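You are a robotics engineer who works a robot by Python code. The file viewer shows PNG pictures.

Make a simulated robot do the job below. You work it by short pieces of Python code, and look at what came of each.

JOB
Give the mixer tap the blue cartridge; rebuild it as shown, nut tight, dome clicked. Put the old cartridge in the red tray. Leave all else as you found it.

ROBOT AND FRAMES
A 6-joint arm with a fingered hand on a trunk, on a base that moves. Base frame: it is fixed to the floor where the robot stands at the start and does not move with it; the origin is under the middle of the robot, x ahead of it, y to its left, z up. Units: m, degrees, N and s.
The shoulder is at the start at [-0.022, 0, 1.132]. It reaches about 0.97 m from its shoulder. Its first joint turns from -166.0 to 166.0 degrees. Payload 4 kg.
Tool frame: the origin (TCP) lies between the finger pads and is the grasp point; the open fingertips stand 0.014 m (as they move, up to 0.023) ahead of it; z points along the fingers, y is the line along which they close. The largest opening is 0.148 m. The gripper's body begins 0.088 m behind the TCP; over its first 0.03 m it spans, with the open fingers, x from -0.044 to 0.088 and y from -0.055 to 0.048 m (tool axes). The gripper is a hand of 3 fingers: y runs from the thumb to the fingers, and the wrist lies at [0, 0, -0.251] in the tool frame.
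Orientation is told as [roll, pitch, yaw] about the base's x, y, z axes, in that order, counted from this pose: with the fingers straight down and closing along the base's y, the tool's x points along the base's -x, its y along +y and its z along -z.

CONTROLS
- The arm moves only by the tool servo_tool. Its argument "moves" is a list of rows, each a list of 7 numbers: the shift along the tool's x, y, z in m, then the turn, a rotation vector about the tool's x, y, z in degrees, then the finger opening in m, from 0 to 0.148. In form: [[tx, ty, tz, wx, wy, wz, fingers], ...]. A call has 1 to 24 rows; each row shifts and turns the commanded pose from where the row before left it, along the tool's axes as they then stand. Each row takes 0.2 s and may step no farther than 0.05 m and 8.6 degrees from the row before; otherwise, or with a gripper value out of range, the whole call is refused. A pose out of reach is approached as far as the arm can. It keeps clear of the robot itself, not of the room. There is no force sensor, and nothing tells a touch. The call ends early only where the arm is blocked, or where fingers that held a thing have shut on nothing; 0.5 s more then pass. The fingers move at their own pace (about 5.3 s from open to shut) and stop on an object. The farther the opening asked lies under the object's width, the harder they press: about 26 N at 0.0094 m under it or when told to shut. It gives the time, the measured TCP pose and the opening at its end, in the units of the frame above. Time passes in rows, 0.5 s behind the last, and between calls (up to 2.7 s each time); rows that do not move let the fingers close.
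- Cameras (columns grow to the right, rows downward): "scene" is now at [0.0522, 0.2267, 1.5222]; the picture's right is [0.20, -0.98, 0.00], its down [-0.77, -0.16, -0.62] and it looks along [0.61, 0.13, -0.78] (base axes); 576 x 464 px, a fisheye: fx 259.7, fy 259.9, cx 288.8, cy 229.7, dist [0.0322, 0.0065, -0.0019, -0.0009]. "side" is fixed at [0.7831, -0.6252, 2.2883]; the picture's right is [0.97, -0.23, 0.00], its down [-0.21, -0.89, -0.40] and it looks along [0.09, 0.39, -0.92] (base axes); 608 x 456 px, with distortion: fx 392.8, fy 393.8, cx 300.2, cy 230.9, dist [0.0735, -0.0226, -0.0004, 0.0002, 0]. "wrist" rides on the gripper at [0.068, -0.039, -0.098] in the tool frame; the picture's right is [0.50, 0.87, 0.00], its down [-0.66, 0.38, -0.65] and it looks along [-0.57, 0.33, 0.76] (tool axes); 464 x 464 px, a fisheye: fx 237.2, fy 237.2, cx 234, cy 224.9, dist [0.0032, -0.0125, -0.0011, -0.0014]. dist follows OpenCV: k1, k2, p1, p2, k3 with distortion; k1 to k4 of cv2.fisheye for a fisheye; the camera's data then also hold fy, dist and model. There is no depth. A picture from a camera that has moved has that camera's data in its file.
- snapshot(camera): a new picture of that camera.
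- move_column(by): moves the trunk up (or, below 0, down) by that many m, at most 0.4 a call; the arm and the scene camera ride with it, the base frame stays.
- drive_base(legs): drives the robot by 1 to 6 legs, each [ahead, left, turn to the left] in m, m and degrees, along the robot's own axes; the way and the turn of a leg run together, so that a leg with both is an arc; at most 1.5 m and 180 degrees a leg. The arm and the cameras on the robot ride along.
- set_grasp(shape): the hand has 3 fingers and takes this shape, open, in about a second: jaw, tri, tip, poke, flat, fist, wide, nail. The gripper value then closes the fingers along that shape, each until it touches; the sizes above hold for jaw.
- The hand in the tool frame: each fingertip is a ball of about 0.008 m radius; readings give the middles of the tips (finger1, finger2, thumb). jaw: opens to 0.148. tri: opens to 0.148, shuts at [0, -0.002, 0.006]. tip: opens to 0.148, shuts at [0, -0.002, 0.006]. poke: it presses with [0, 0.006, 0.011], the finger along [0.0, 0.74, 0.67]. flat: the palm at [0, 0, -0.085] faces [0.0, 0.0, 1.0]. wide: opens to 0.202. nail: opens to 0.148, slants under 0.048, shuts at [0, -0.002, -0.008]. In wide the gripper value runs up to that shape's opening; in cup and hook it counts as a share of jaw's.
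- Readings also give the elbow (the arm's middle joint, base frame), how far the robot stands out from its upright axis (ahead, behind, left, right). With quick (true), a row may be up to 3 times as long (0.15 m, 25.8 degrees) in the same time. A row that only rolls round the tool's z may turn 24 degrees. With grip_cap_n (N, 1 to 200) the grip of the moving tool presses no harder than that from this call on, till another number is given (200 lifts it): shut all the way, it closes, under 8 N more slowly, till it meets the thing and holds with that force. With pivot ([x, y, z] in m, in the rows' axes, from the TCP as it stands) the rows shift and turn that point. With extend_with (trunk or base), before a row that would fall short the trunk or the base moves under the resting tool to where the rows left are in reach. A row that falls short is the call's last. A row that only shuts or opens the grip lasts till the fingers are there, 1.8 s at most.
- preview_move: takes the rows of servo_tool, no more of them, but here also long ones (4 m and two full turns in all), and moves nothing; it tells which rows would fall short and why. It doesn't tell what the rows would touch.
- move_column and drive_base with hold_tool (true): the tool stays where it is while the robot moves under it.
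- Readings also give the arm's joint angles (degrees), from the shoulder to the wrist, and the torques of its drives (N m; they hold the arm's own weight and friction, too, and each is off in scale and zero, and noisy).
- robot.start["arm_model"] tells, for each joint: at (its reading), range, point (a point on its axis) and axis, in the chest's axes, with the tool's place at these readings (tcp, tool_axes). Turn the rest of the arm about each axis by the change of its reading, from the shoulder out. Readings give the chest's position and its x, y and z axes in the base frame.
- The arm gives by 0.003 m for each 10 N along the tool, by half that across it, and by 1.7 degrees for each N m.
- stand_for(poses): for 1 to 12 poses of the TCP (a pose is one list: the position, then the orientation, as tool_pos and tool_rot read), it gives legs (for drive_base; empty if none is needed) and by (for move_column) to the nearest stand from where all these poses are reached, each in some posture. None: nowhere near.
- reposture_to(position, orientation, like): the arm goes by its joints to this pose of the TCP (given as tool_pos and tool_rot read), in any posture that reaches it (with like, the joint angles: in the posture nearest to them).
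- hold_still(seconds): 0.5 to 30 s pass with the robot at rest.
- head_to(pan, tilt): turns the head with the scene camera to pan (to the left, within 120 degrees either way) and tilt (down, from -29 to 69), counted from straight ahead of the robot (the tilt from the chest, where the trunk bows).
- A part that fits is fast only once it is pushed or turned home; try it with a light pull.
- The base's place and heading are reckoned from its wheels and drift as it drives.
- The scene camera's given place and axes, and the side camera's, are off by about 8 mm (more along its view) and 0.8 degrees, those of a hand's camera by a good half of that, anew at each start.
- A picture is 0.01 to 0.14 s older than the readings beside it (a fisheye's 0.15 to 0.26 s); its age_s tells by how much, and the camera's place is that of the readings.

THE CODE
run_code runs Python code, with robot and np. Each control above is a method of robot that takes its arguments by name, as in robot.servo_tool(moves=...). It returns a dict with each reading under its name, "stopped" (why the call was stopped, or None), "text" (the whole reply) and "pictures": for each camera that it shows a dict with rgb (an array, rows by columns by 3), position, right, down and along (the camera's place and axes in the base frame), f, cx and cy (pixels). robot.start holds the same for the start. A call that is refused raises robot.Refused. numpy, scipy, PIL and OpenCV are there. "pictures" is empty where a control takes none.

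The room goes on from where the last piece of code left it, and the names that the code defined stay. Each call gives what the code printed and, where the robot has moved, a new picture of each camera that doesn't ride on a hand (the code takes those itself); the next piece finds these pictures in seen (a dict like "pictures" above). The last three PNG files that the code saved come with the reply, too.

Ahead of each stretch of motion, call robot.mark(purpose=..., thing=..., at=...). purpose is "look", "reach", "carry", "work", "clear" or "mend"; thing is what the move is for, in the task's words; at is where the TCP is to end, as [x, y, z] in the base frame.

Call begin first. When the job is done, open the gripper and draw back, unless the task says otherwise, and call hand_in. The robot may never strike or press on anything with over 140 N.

Request:
begin()

```text
The code runs in /workdir/runs/start0.
time_s: 0.0
tool_pos: [0.3258, -0.2441, 1.1203]
tool_rot: [-0.1, 0.0, 0.0]
opening: 0.148
shape: jaw
fingertips: [[0.0702, 0.041, 0.0066], [-0.0713, 0.041, 0.0052], [0.0009, -0.0824, 0.006]]
joint angles: [37.8, 4.0, 0.0, 107.3, 5.0, 63.1, -129.8]
joint torques: [0.34, -8.98, 0.37, -8.08, 0.01, 0.01, -0.05]
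elbow: [0.073, -0.0379, 1.4963]
trunk travel left (down, up): [-0.281, 0.036]
robot x, y, heading: [0.0019, -0.0014, 0.2]
stands out: [0.409, 0.273, 0.341, 0.336]
chest position: [-0.0528, -0.0003, 1.1352]
chest axes: [[0.9921, 0.0, -0.1256], [0.0, 1.0, 0.0], [0.1256, 0.0, 0.9921]]
head pan, tilt: [11.7, 51.6]
at 0 s; pictures: scene, side
```

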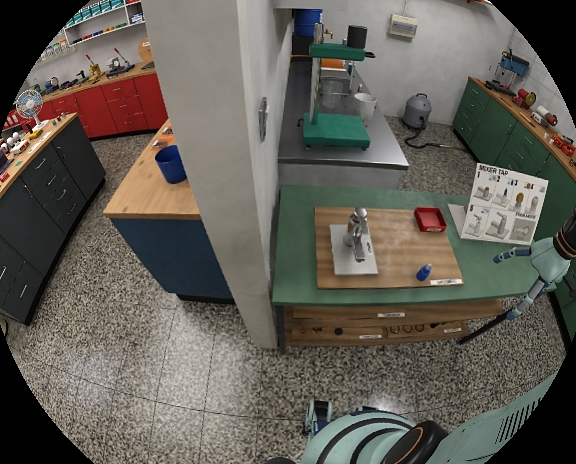

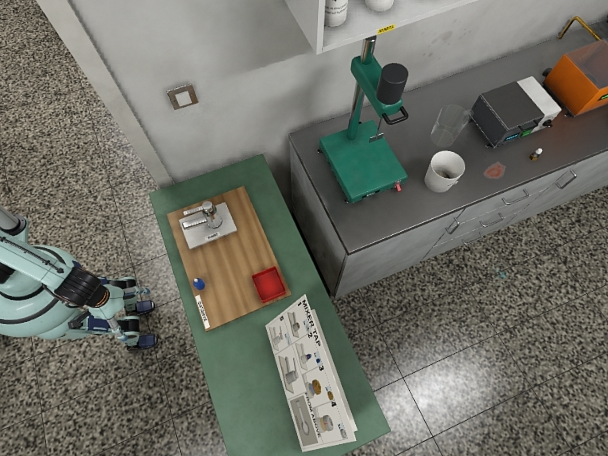

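```python
import cv2, json
from PIL import Image
print(robot.start.keys())
print({k:v for k,v in robot.start.items() if k not in('pictures','text')})
for k,p in robot.start['pictures'].items():
    print(k,{a:b for a,b in p.items() if a!='rgb'})
def crop(p,box,s,name):
    im=p['rgb'] if isinstance(p,dict) else p
    x0,y0,x1,y1=box
    c=np.ascontiguousarray(im[y0:y1,x0:x1])
    c=cv2.resize(c,None,fx=s,fy=s,interpolation=cv2.INTER_CUBIC)
    Image.fromarray(c).save(name)
    return c
P=robot.start['pictures']
crop(P['scene'],(300,180,470,300),7,'a.png')
crop(P['scene'],(445,150,565,260),9,'b.png')
crop(P['side'],(150,170,380,456),4,'c.png')
```

```text
dict_keys(['stopped', 'text', 'time_s', 'tool_pos', 'tool_rot', 'opening', 'shape', 'fingertips', 'joint angles', 'joint torques', 'elbow', 'trunk travel left (down, up)', 'robot x, y, heading', 'stands out', 'chest position', 'chest axes', 'head pan, tilt', 'pictures', 'arm_model'])
{'stopped': None, 'time_s': 0.0, 'tool_pos': [0.3258, -0.2441, 1.1203], 'tool_rot': [-0.1, 0.0, 0.0], 'opening': 0.148, 'shape': 'jaw', 'fingertips': [[0.0702, 0.041, 0.0066], [-0.0713, 0.041, 0.0052], [0.0009, -0.0824, 0.006]], 'joint angles': [37.8, 4.0, 0.0, 107.3, 5.0, 63.1, -129.8], 'joint torques': [0.34, -8.98, 0.37, -8.08, 0.01, 0.01, -0.05], 'elbow': [0.073, -0.0379, 1.4963], 'trunk travel left (down, up)': [-0.281, 0.036], 'robot x, y, heading': [0.0019, -0.0014, 0.2], 'stands out': [0.409, 0.273, 0.341, 0.336], 'chest position': [-0.0528, -0.0003, 1.1352], 'chest axes': [[0.9921, 0.0, -0.1256], [0.0, 1.0, 0.0], [0.1256, 0.0, 0.9921]], 'head pan, tilt': [11.7, 51.6], 'arm_model': {'at': [37.77, 3.99, 0.0, 107.26, 4.96, 63.11, -129.8], 'range': [[-164.0, 164.0], [-84.0, 118.0], [0.0, 0.0], [2.0, 147.0], [-164.0, 164.0], [-115.0, 115.0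], [-172.0, 172.0]], 'point': [[0.03, 0.0, -0.1675], [0.03, 0.0, 0.0], [0.0362, -0.0048, 0.112], [0.0806, -0.0392, 0.3709], [0.1729, -0.1107, 0.3662], [0.3461, -0.2449, 0.2811], [0.3549, -0.2449, 0.2116]], 'axis': [[0.0, 0.0, -1.0], [0.6124, 0.7905, 0.0], [0.0, 0.0, 0.0], [0.6124, 0.7905, 0.0], [0.7368, -0.5708, -0.3623], [0.6349, 0.7684, 0.0806], [0.126, 0.0, -0.992]], 'slides': [False, False, False, False, False, False, False], 'tcp': [0.3777, -0.2449, 0.0324], 'tool_axes': [[-0.992, -0.0001, -0.126], [-0.0001, 1.0, 0.0], [0.126, 0.0, -0.992]]}}
scene {'position': array([0.0522, 0.2267, 1.5222]), 'right': array([ 0.2027, -0.9792,  0.    ]), 'down': array([-0.7675, -0.1589, -0.621 ]), 'along': array([ 0.6081,  0.1259, -0.7838]), 'f': 259.7, 'cx': 288.8, 'cy': 229.7, 'fy': 259.9, 'dist': array([ 0.0322,  0.0065, -0.0019, -0.0009]), 'model': 'fisheye', 'age_s': 0.191}
wrist {'position': array([ 0.2589, -0.2847,  1.2171]), 'right': array([-0.4989,  0.8667, -0.001 ]), 'down': array([0.6553, 0.378 , 0.654 ]), 'along': array([ 0.5672,  0.3257, -0.7565]), 'f': 237.2, 'cx': 234.0, 'cy': 224.9, 'fy': 237.2, 'dist': array([ 0.0032, -0.0125, -0.0011, -0.0014]), 'model': 'fisheye', 'age_s': 0.244}
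side {'position': array([ 0.7831, -0.6252,  2.2883]), 'right': array([ 0.9723, -0.2337,  0.    ]), 'down': array([-0.2139, -0.8898, -0.403 ]), 'along': array([ 0.0942,  0.3919, -0.9152]), 'f': 392.8, 'cx': 300.2, 'cy': 230.9, 'fy': 393.8, 'dist': array([ 0.0735, -0.0226, -0.0004,  0.0002,  0.    ]), 'model': 'radial', 'age_s': 0.043}
at 0 s; pictures: a.png, b.png, c.png
```

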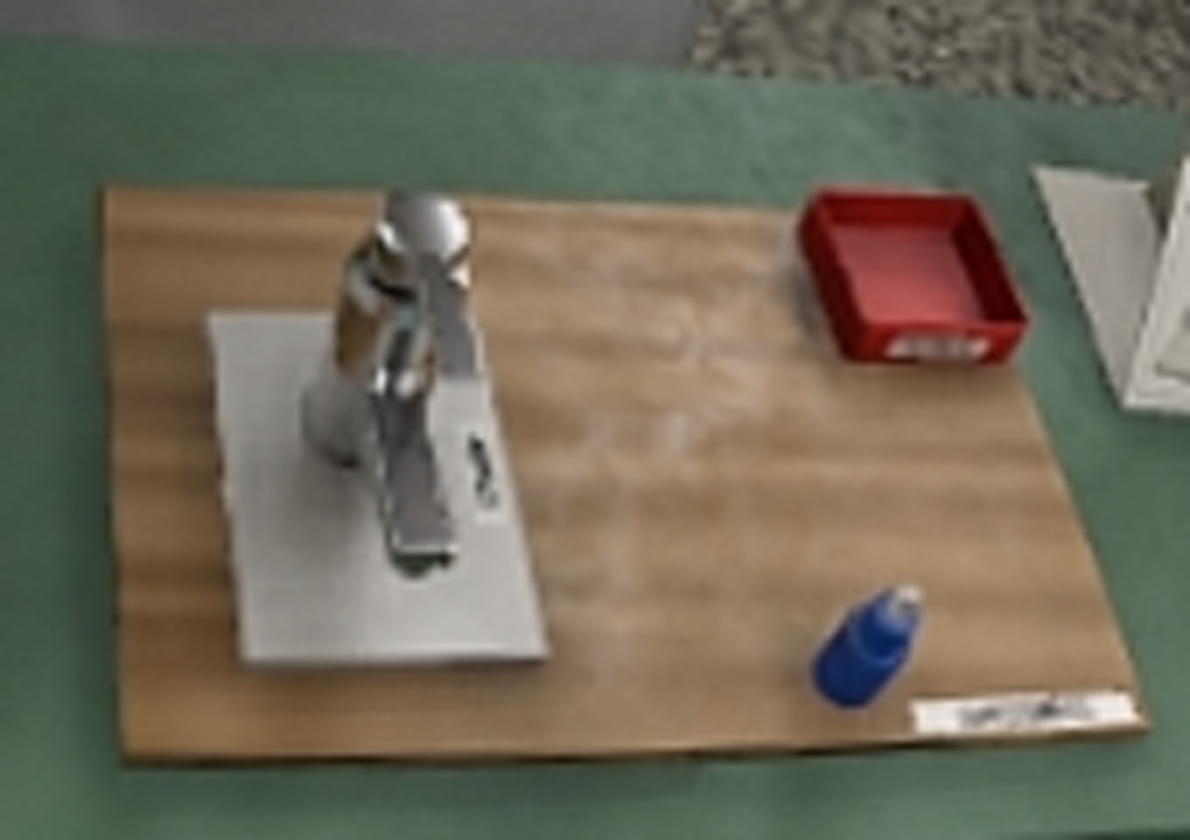

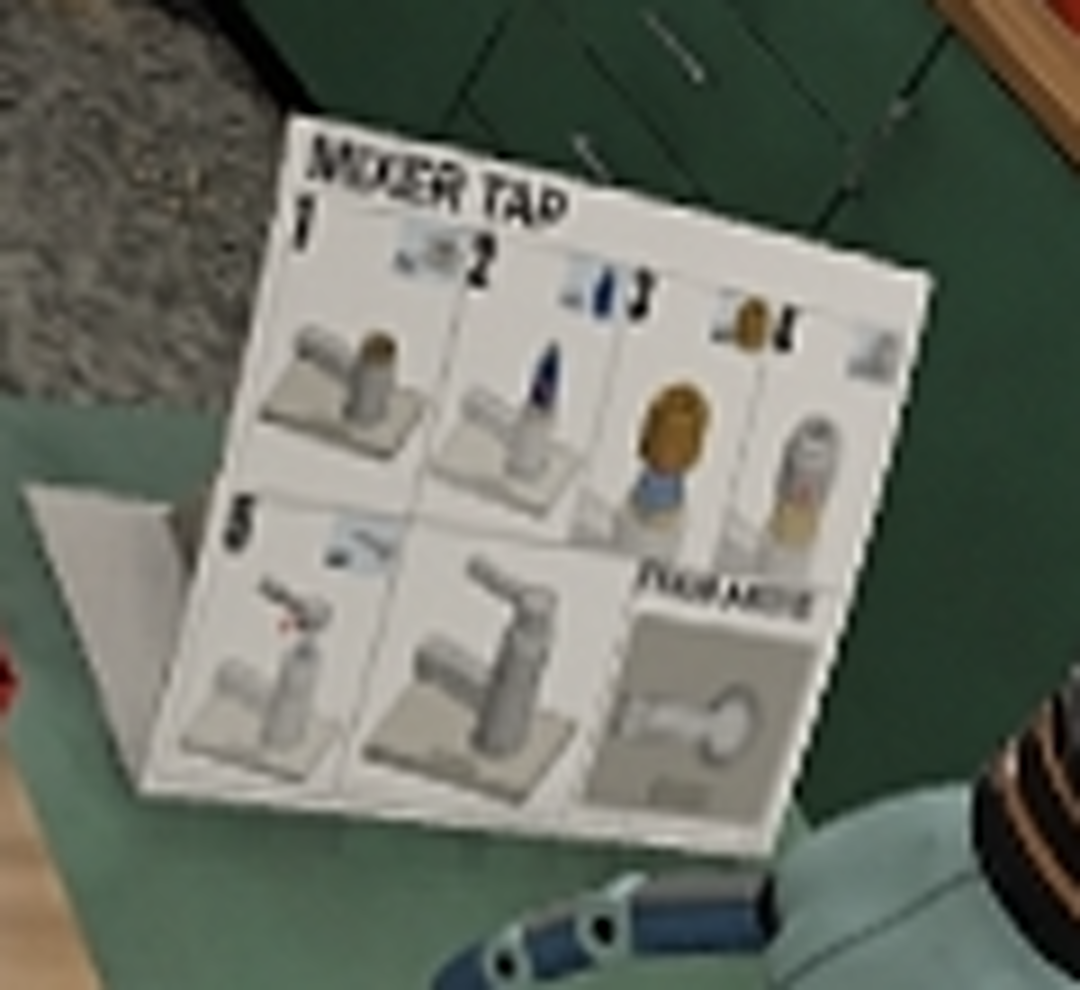

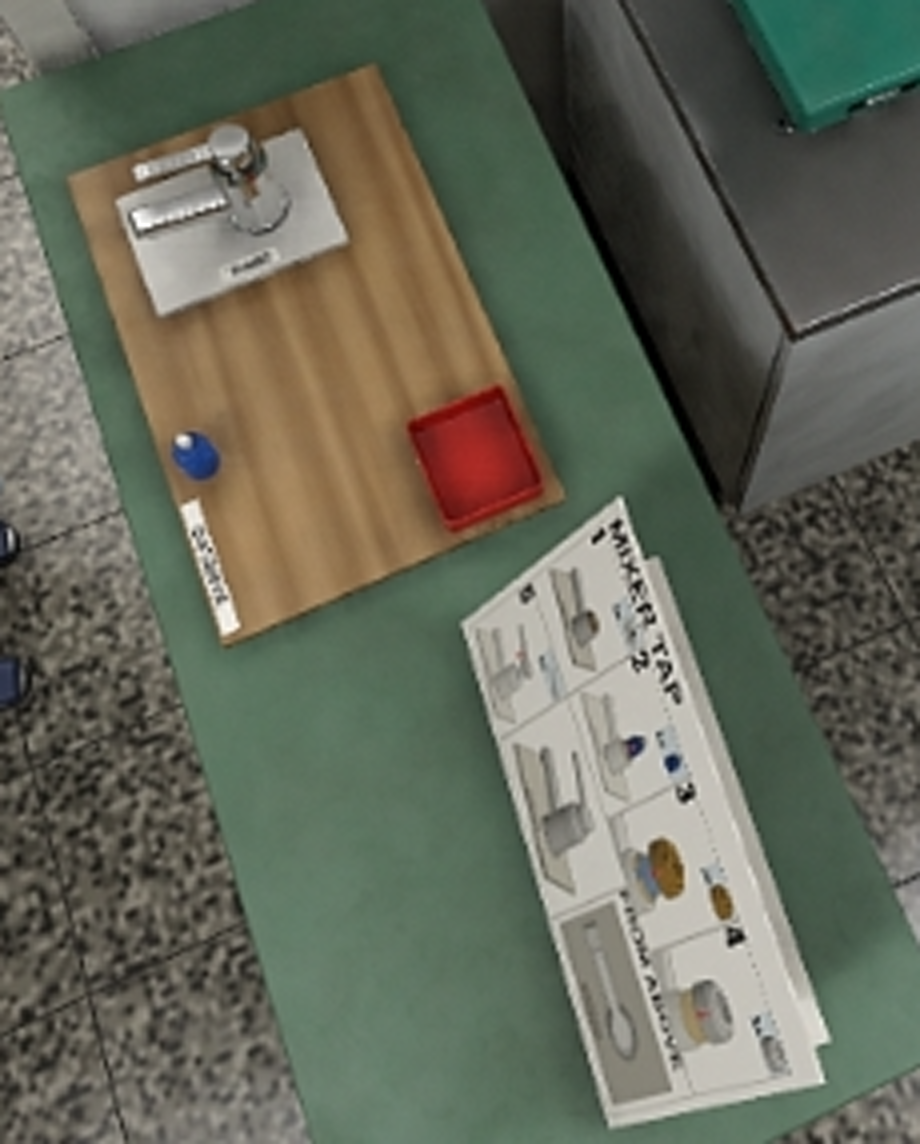

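```python
from scipy.spatial.transform import Rotation as Rot
def Kof(p): return np.array([[p['f'],0,p['cx']],[0,p.get('fy',p['f']),p['cy']],[0,0,1.]])
def Rof(p): return np.array([p['right'],p['down'],p['along']]).T
def ray(p,uv):
    pts=np.array(uv,float).reshape(-1,1,2)
    if p.get('model')=='fisheye':
        n=cv2.fisheye.undistortPoints(pts,Kof(p),np.array(p['dist'],float))
    else:
        n=cv2.undistortPoints(pts,Kof(p),np.array(p['dist'],float))
    n=n.reshape(-1,2); d=np.c_[n,np.ones(len(n))]@Rof(p).T
    d/=np.linalg.norm(d,axis=1)[:,None]
    return d if np.ndim(uv)>1 else d[0]
def proj(p,X):
    X=np.array(X,float); Xc=((X.reshape(-1,3)-p['position'])@Rof(p))
    if p.get('model')=='fisheye':
        r=np.hypot(Xc[:,0],Xc[:,1]); th=np.arctan2(r,Xc[:,2]); k=p['dist']
        td=th*(1+k[0]*th**2+k[1]*th**4+k[2]*th**6+k[3]*th**8)
        s=td/np.maximum(r,1e-12)
        u=np.c_[p['f']*Xc[:,0]*s+p['cx'],p['fy']*Xc[:,1]*s+p['cy']]
    else:
        u,_=cv2.projectPoints(Xc.reshape(-1,1,3),np.zeros(3),np.zeros(3),Kof(p),np.array(p['dist'],float))
        u=u.reshape(-1,2)
    return u if X.ndim>1 else u[0]
def onz(p,uv,z):
    d=ray(p,uv); o=np.array(p['position'])
    if d.ndim==1: return o+d*(z-o[2])/d[2]
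    return o+d*((z-o[2])/d[:,2])[:,None]
def tri(obs):
    A=np.zeros((3,3));b=np.zeros(3)
    for p,uv in obs:
        d=ray(p,uv);M=np.eye(3)-np.outer(d,d);A+=M;b+=M@p['position']
    X=np.linalg.solve(A,b)
    return X,[np.round(proj(p,X)-uv,1) for p,uv in obs]
np.set_printoptions(precision=4,suppress=True)
S,D=P['scene'],P['side']
def sa(x,y): return ((x+.5)/7-.5+300,(y+.5)/7-.5+180)
def sc(x,y): return ((x+.5)/4-.5+150,(y+.5)/4-.5+170)
pairs={'board FL':((122,760),(68,177)),'board BL':((103,186),(375,64)),'board FR':((1150,730),(224,646)),
'plate FL':((243,660),(117,199)),'plate FR':((549,652),(158,314)),'plate BL':((208,315),(301,128)),
'blue top':((905,597),(183,440)),'tray FL':((845,332),(410,425)),'tray BL':((817,192),(499,387)),'tray BR':((970,198),(543,487)),'tray FR':((1027,325),(452,527)),
'lever top':((428,225),(229,139)),'lever tip':((462,378),(136,171)),'spout tip':((420,552),(134,219))}
for k,(a,c) in pairs.items():
    print(k,*tri([(S,sa(*a)),(D,sc(*c))]))
Image.fromarray(cv2.resize(P['wrist']['rgb'],None,fx=2.5,fy=2.5,interpolation=cv2.INTER_CUBIC)).save('a.png')
r=robot.snapshot(camera='scene'); print(r['text']); 
print(np.abs(r['pictures']['scene']['rgb'].astype(int)-S['rgb']).mean())
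crop(D,(170,190,250,260),14,'b.png')
```

```text
board FL [0.409  0.2146 0.8006] [array([-0.7, -0.9]), array([-0.4,  0.8])]
board BL [0.7448 0.2727 0.8037] [array([-0.6, -0.6]), array([-0.2,  0.8])]
board FR [ 0.5003 -0.3017  0.8037] [array([-0.6, -0.7]), array([-0.6,  0.7])]
plate FL [0.4591 0.1688 0.8173] [array([-0.7, -0.8]), array([-0.3,  0.7])]
plate FR [0.4848 0.0302 0.8229] [array([-0.7, -0.8]), array([-0.4,  0.7])]
plate BL [0.6552 0.2069 0.8158] [array([-0.7, -0.8]), array([-0.3,  0.8])]
blue top [ 0.5041 -0.1241  0.8799] [array([-0.5, -0.5]), array([-0.4,  0.5])]
tray FL [ 0.7075 -0.1405  0.8243] [array([-0.3, -0.3]), array([-0.2,  0.3])]
tray BL [ 0.7982 -0.129   0.8382] [array([-0.5, -0.5]), array([-0.3,  0.7])]
tray BR [ 0.8193 -0.2331  0.8357] [array([-0.2, -0.2]), array([-0.1,  0.2])]
tray FR [ 0.7275 -0.2511  0.8356] [array([-0.4, -0.4]), array([-0.3,  0.5])]
lever top [0.5995 0.1245 0.965 ] [array([-1.2, -1.4]), array([-0.5,  1.4])]
lever tip [0.5126 0.1089 0.9713] [array([-1. , -1.2]), array([-0.5,  1.1])]
spout tip [0.4867 0.1058 0.8848] [array([-1. , -1.1]), array([-0.5,  1. ])]
taken
0.7723711386494253
at 0 s; pictures: a.png, b.png
```

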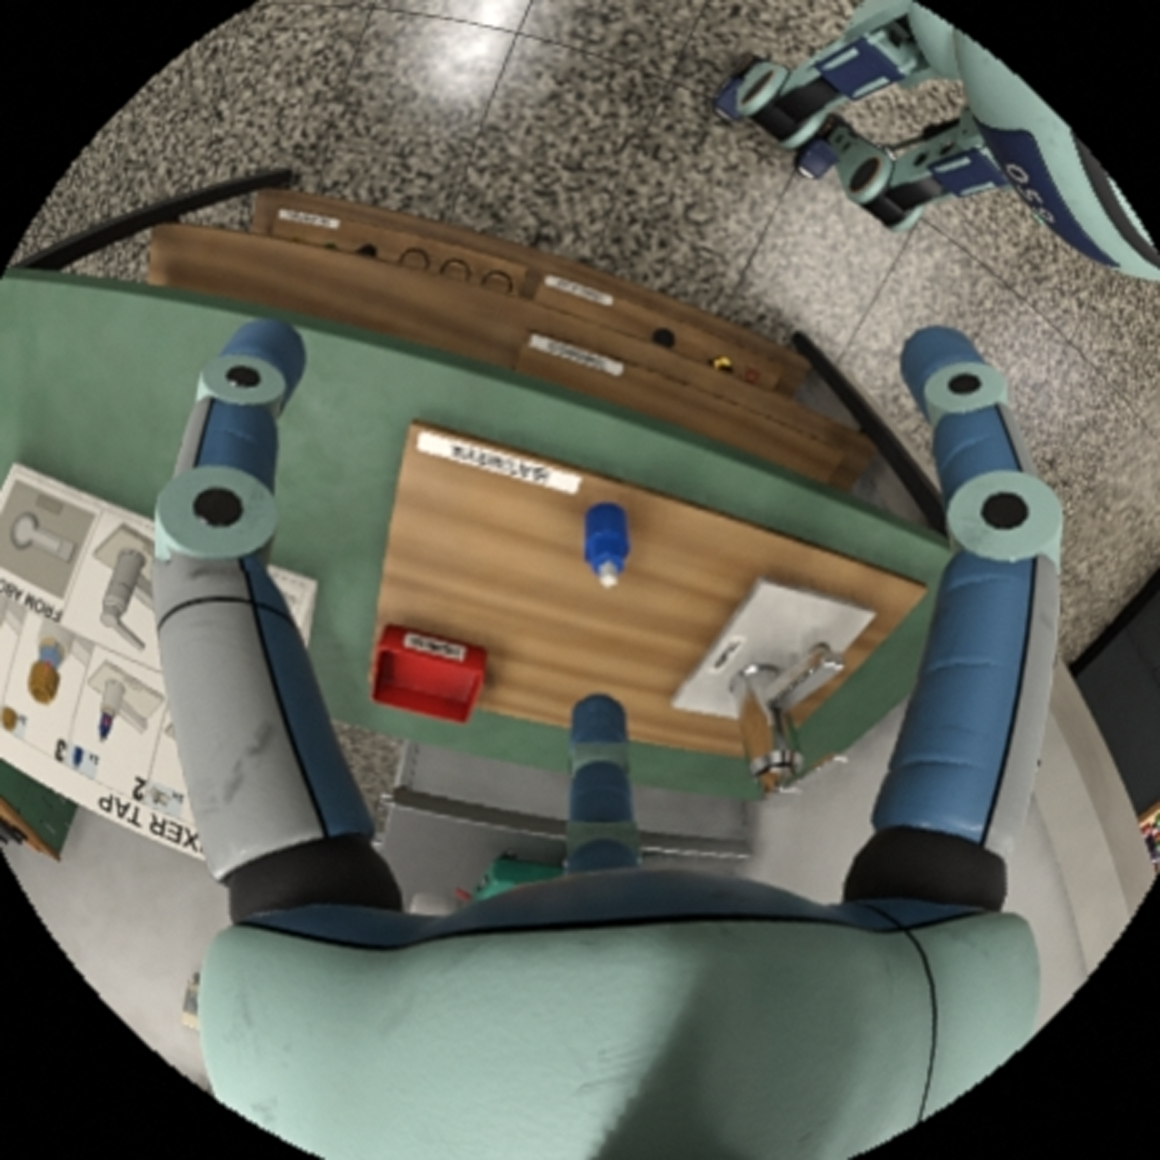

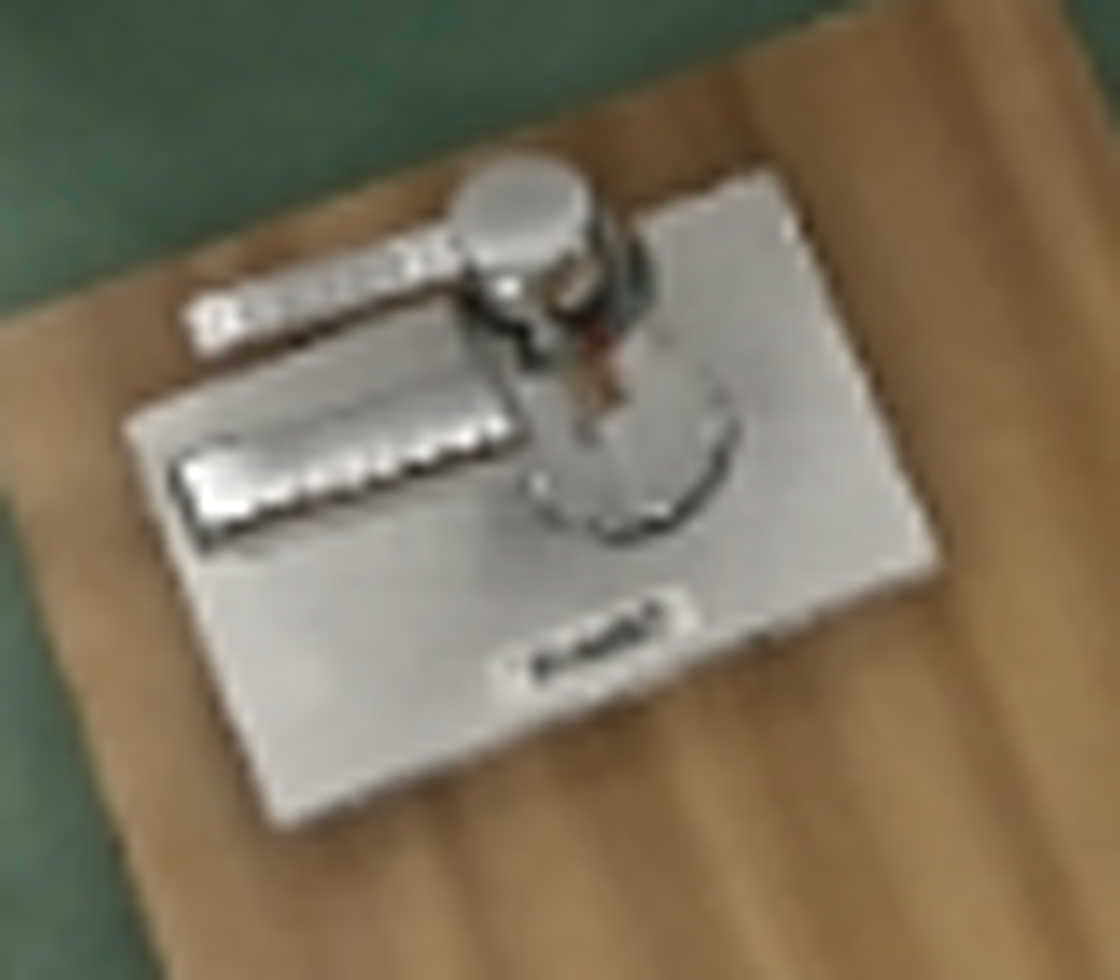

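```python
def snap(cam,n=4):
    ps=[robot.snapshot(camera=cam)['pictures'][cam] for i in range(n)]
    p=dict(ps[-1]); p['rgb']=np.mean([q['rgb'] for q in ps],0).round().astype(np.uint8); return p
S0,D0,W0=snap('scene'),snap('side'),snap('wrist')
def rect(p,quad,w,h,name):
    H=cv2.getPerspectiveTransform(np.float32(quad),np.float32([[0,0],[w,0],[w,h],[0,h]]))
    im=cv2.warpPerspective(p['rgb'],H,(w,h),flags=cv2.INTER_CUBIC); Image.fromarray(im).save(name)
def sb(x,y): return ((x+.5)/9-.5+445,(y+.5)/9-.5+150)
qs=[sb(291,116),sb(932,274),sb(775,856),sb(138,794)]
qd=[sc(621,495),sc(824,1082),sc(611,1127),sc(461,624)]
C=[tri([(S0,a),(D0,b)])[0] for a,b in zip(qs,qd)];print(np.array(C))
def plane_img(p,C,w,h):
    u,v=np.meshgrid(np.linspace(0,1,w),np.linspace(0,1,h))
    C=np.array(C);u=u[...,None];v=v[...,None]
    X=(C[0]*(1-u)+C[1]*u)*(1-v)+(C[3]*(1-u)+C[2]*u)*v
    uv=proj(p,X.reshape(-1,3)).reshape(h,w,2).astype(np.float32)
    return cv2.remap(p['rgb'],uv[...,0],uv[...,1],cv2.INTER_CUBIC)
SHEET=C
for p,n in((S0,'a'),(D0,'b'),(W0,'c')):
    Image.fromarray(plane_img(p,C,1100,900)).save(n+'.png')
```

```text
[[ 0.8707 -0.3166  1.0578]
 [ 0.9096 -0.7407  1.0584]
 [ 0.7559 -0.7564  0.7984]
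 [ 0.716  -0.3328  0.7964]]
at 0 s; pictures: a.png, b.png, c.png
```

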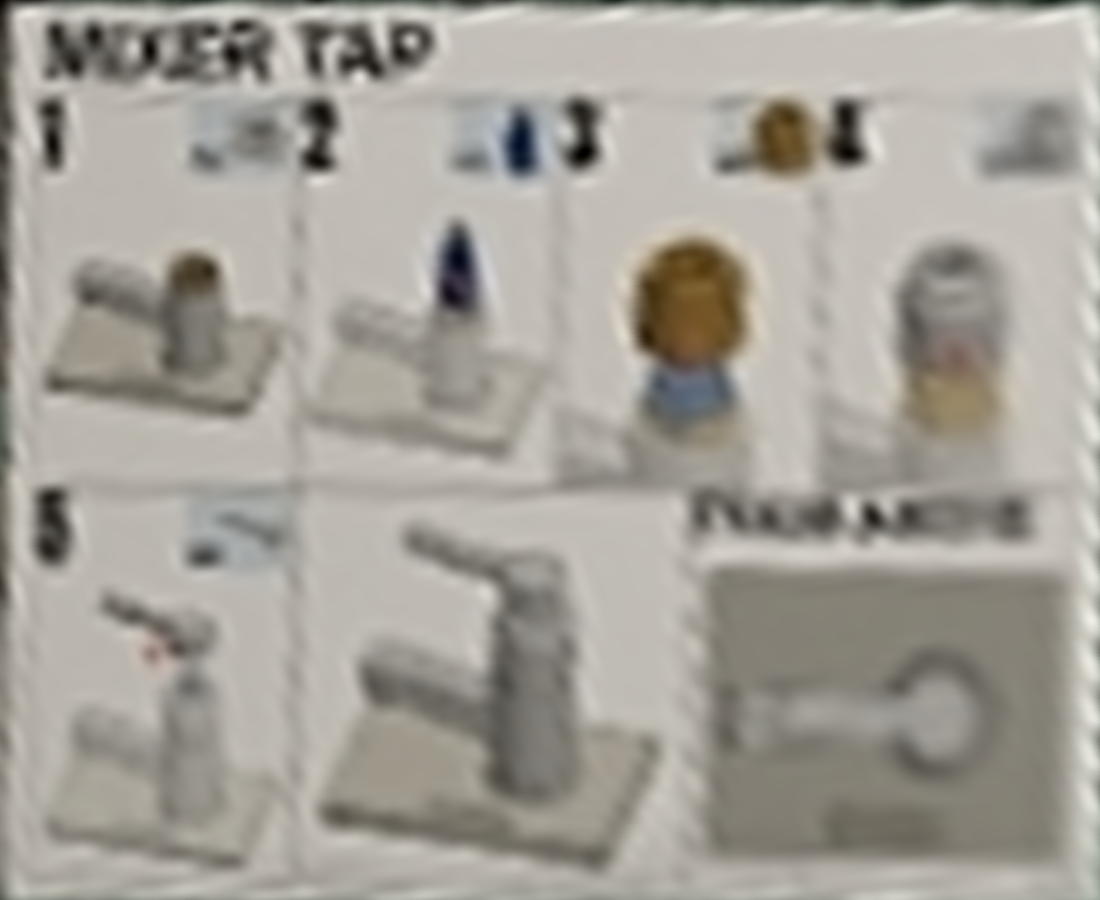

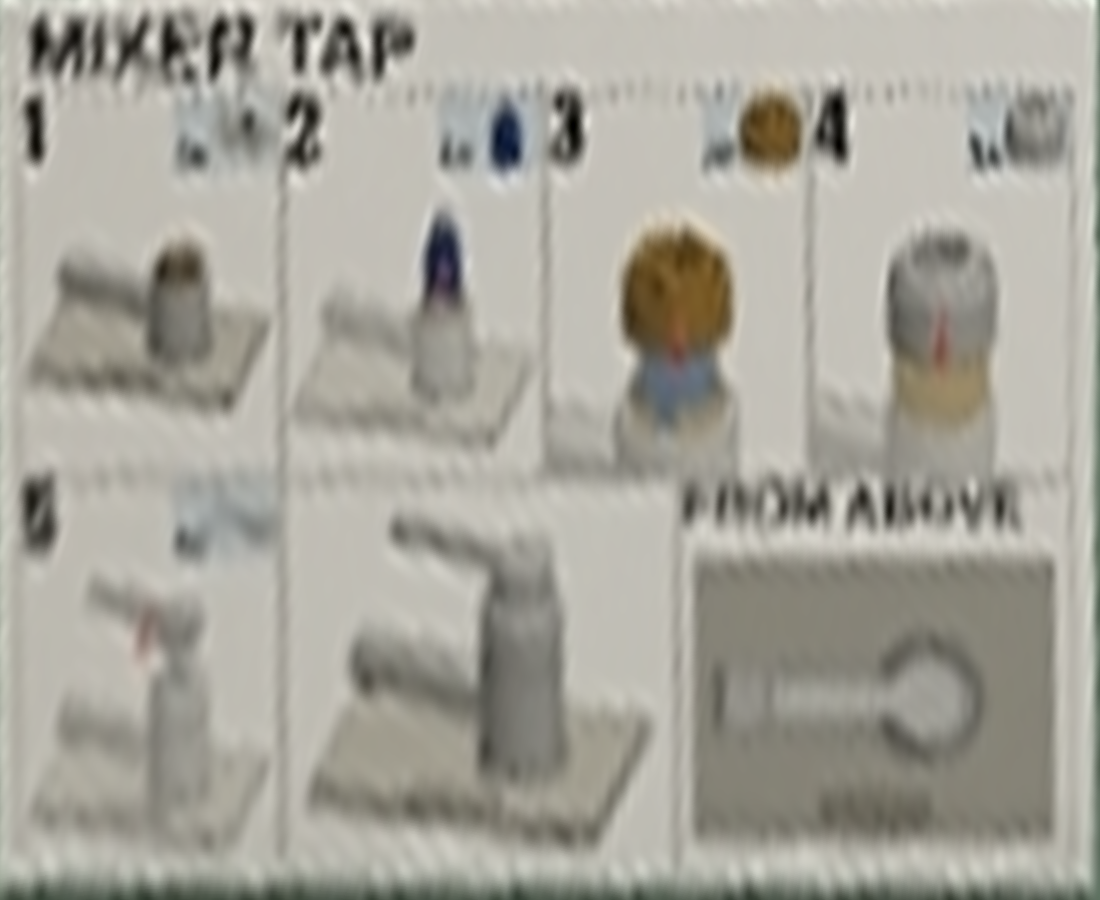

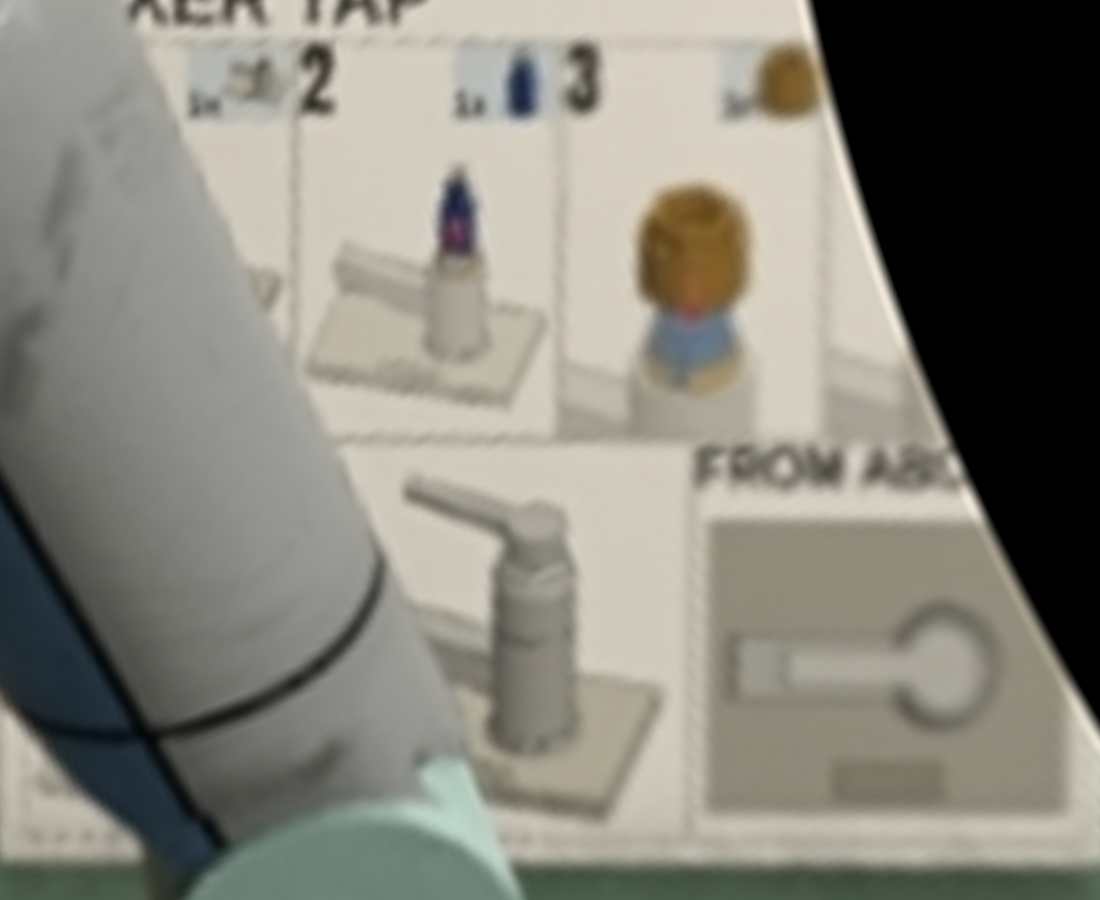

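```python
crop(W0,(220,190,266,245),18,'a.png')
crop(W0,(262,225,356,325),11,'b.png')
crop(S0,(408,255,440,287),25,'c.png')
poses=[[0.60,0.124,1.08,0,0,-20],[0.60,0.124,0.9,0,0,-20],[0.763,-0.188,0.86,0,0,-20],[0.763,-0.188,0.96,0,0,-20],[0.504,-0.124,0.85,0,0,-20],[0.62,-0.1,0.815,0,0,-20]]
print(robot.stand_for(poses=poses))
for k,uv in {'table FL':(149,193),'table BL':(263,154),'table BR':(390,431),'table front':(229,455)}.items(): print(k,onz(D0,uv,0.79))
print('feet',onz(D0,(156,340),0.03),onz(D0,(155,305),0.03))
print('pillar foot',onz(S0,(277,348),0),onz(S0,(252,346),0))
```

```text
{'stopped': None, 'text': 'legs: [[0.15, -0.15, 0.0]]\nby: 0.0', 'legs': [[0.15, -0.15, 0.0]], 'by': 0.0, 'pictures': {}}
table FL [0.3461 0.3412 0.79  ]
table BL [0.862 0.426 0.79 ]
table BR [ 1.059  -0.7648  0.79  ]
table front [ 0.5235 -0.707   0.79  ]
feet [ 0.0863 -0.1114  0.03  ] [0.0966 0.0857 0.03  ]
pillar foot [0.3681 0.3616 0.    ] [0.3468 0.5059 0.    ]
at 0 s; pictures: scene, side, a.png, b.png, c.png
```

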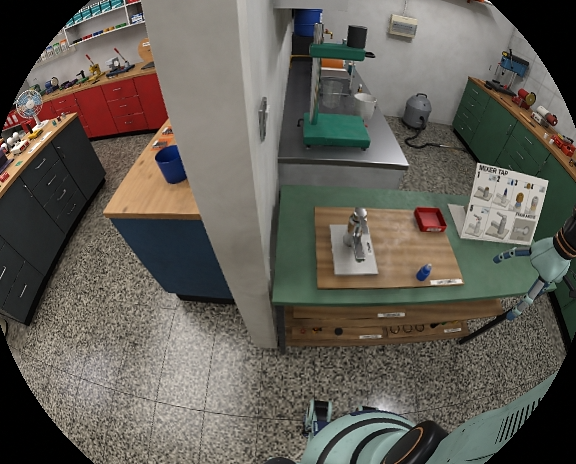

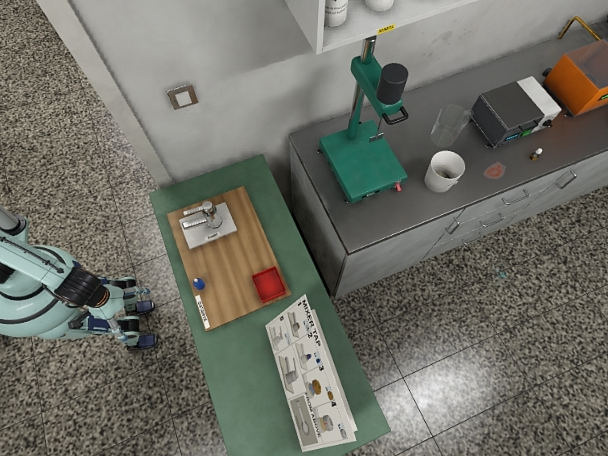

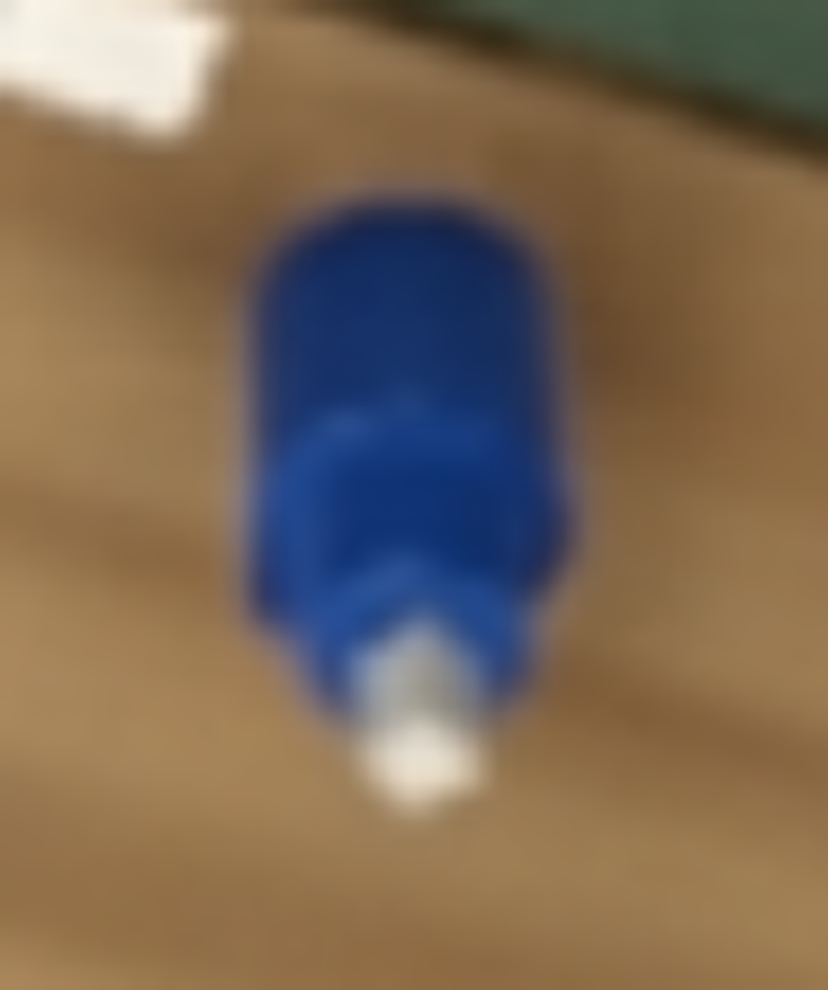

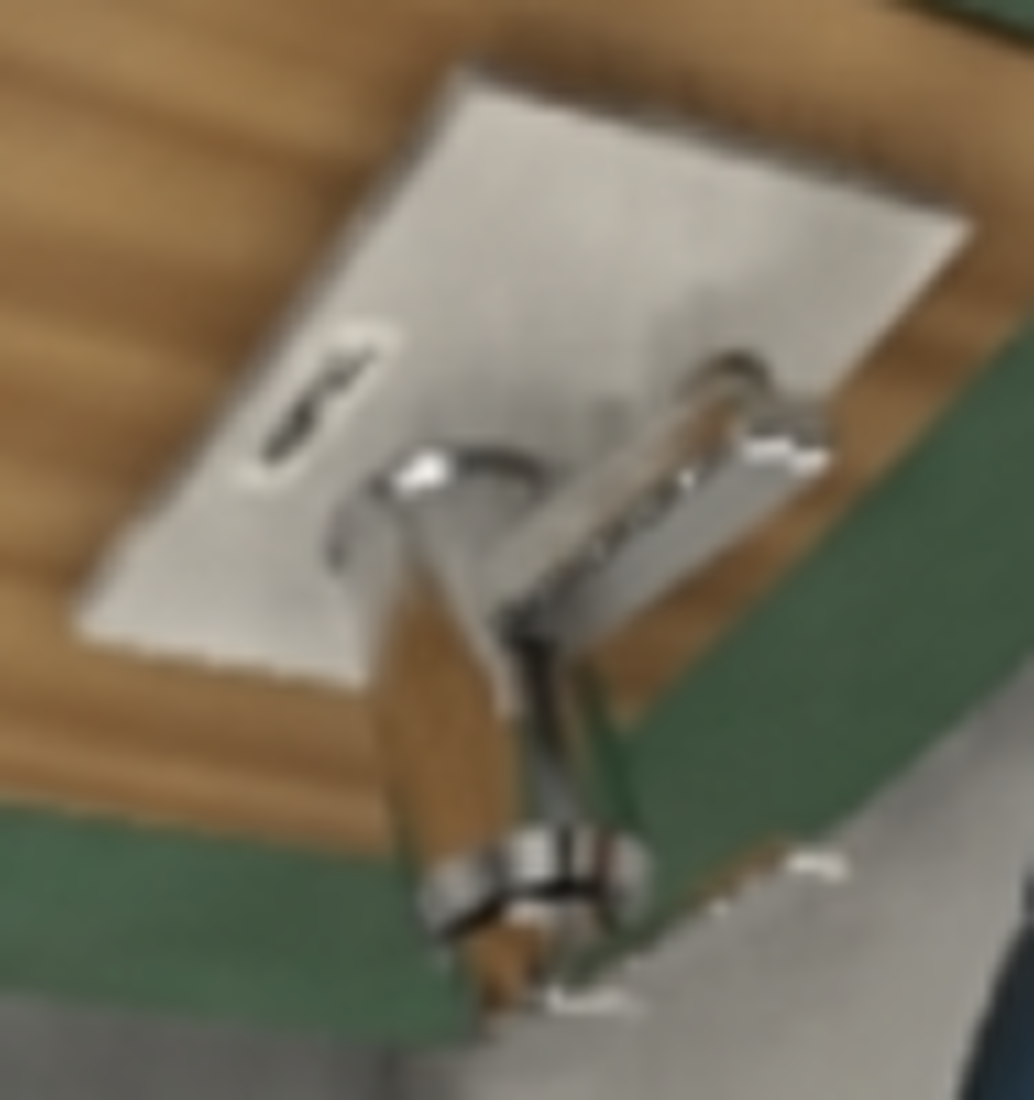

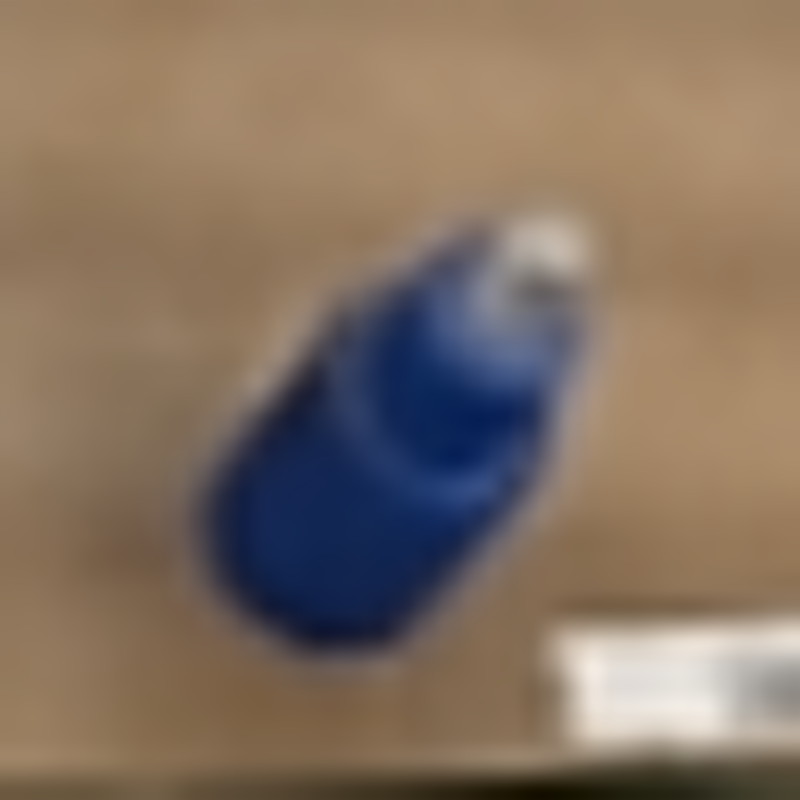

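```python
R0=np.diag([-1.,1,-1])
def Rrpy(rpy): return Rot.from_euler('xyz',rpy,degrees=True).as_matrix()@R0
def rpyR(R): return Rot.from_matrix(R@R0.T).as_euler('xyz',degrees=True)
LOG=[]
def show(r):
    LOG.append({k:v for k,v in r.items() if k!='pictures'})
    print({k:r.get(k) for k in('stopped','time_s','tool_pos','tool_rot','opening','fingertips','joint angles','joint torques','chest position')})
robot.mark(purpose='reach',thing='mixer tap lever',at=[0.446,-0.344,1.12])
r=robot.drive_base(legs=[[0.12,-0.10,0]]);print(r['text']);show(r)
S1,D1,W1=snap('scene'),snap('side'),snap('wrist')
print({k:v for k,v in W1.items() if k!='rgb'})
def big(p,name,s=2.5): Image.fromarray(cv2.resize(p['rgb'],None,fx=s,fy=s,interpolation=cv2.INTER_CUBIC)).save(name)
big(W1,'a.png'); Image.fromarray(plane_img(W1,SHEET,1100,900)).save('b.png')
```

```text
time_s: 1.9
tool_pos: [0.4484, -0.3451, 1.1206]
tool_rot: [-0.1, 0.0, 0.1]
opening: 0.148
shape: jaw
fingertips: [[0.0702, 0.041, 0.0066], [-0.0713, 0.041, 0.0052], [0.0009, -0.0824, 0.006]]
joint angles: [37.8, 4.0, 0.0, 107.3, 5.0, 63.1, -129.8]
joint torques: [0.26, -8.94, -0.12, -7.73, 0.02, 0.04, -0.09]
elbow: [0.1919, -0.1382, 1.4955]
trunk travel left (down, up): [-0.281, 0.036]
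robot x, y, heading: [0.1161, -0.0981, -0.0]
stands out: [0.41, 0.273, 0.341, 0.336]
chest position: [0.0693, -0.1004, 1.1355]
chest axes: [[0.992, 0.0015, -0.1261], [-0.0015, 1.0, 0.0003], [0.1261, -0.0001, 0.992]]
head pan, tilt: [11.7, 51.6]
{'stopped': None, 'time_s': 1.9, 'tool_pos': [0.4484, -0.3451, 1.1206], 'tool_rot': [-0.1, 0.0, 0.1], 'opening': 0.148, 'fingertips': [[0.0702, 0.041, 0.0066], [-0.0713, 0.041, 0.0052], [0.0009, -0.0824, 0.006]], 'joint angles': [37.8, 4.0, 0.0, 107.3, 5.0, 63.1, -129.8], 'joint torques': [0.26, -8.94, -0.12, -7.73, 0.02, 0.04, -0.09], 'chest position': [0.0693, -0.1004, 1.1355]}
{'position': array([ 0.3814, -0.3851,  1.2173]), 'right': array([-0.5017,  0.865 ,  0.0004]), 'down': array([0.6546, 0.3793, 0.6539]), 'along': array([ 0.5655,  0.3283, -0.7566]), 'f': 237.2, 'cx': 234.0, 'cy': 224.9, 'fy': 237.2, 'dist': array([ 0.0032, -0.0125, -0.0011, -0.0014]), 'model': 'fisheye', 'age_s': 0.227}
at 2 s; pictures: scene, side, a.png, b.png
```

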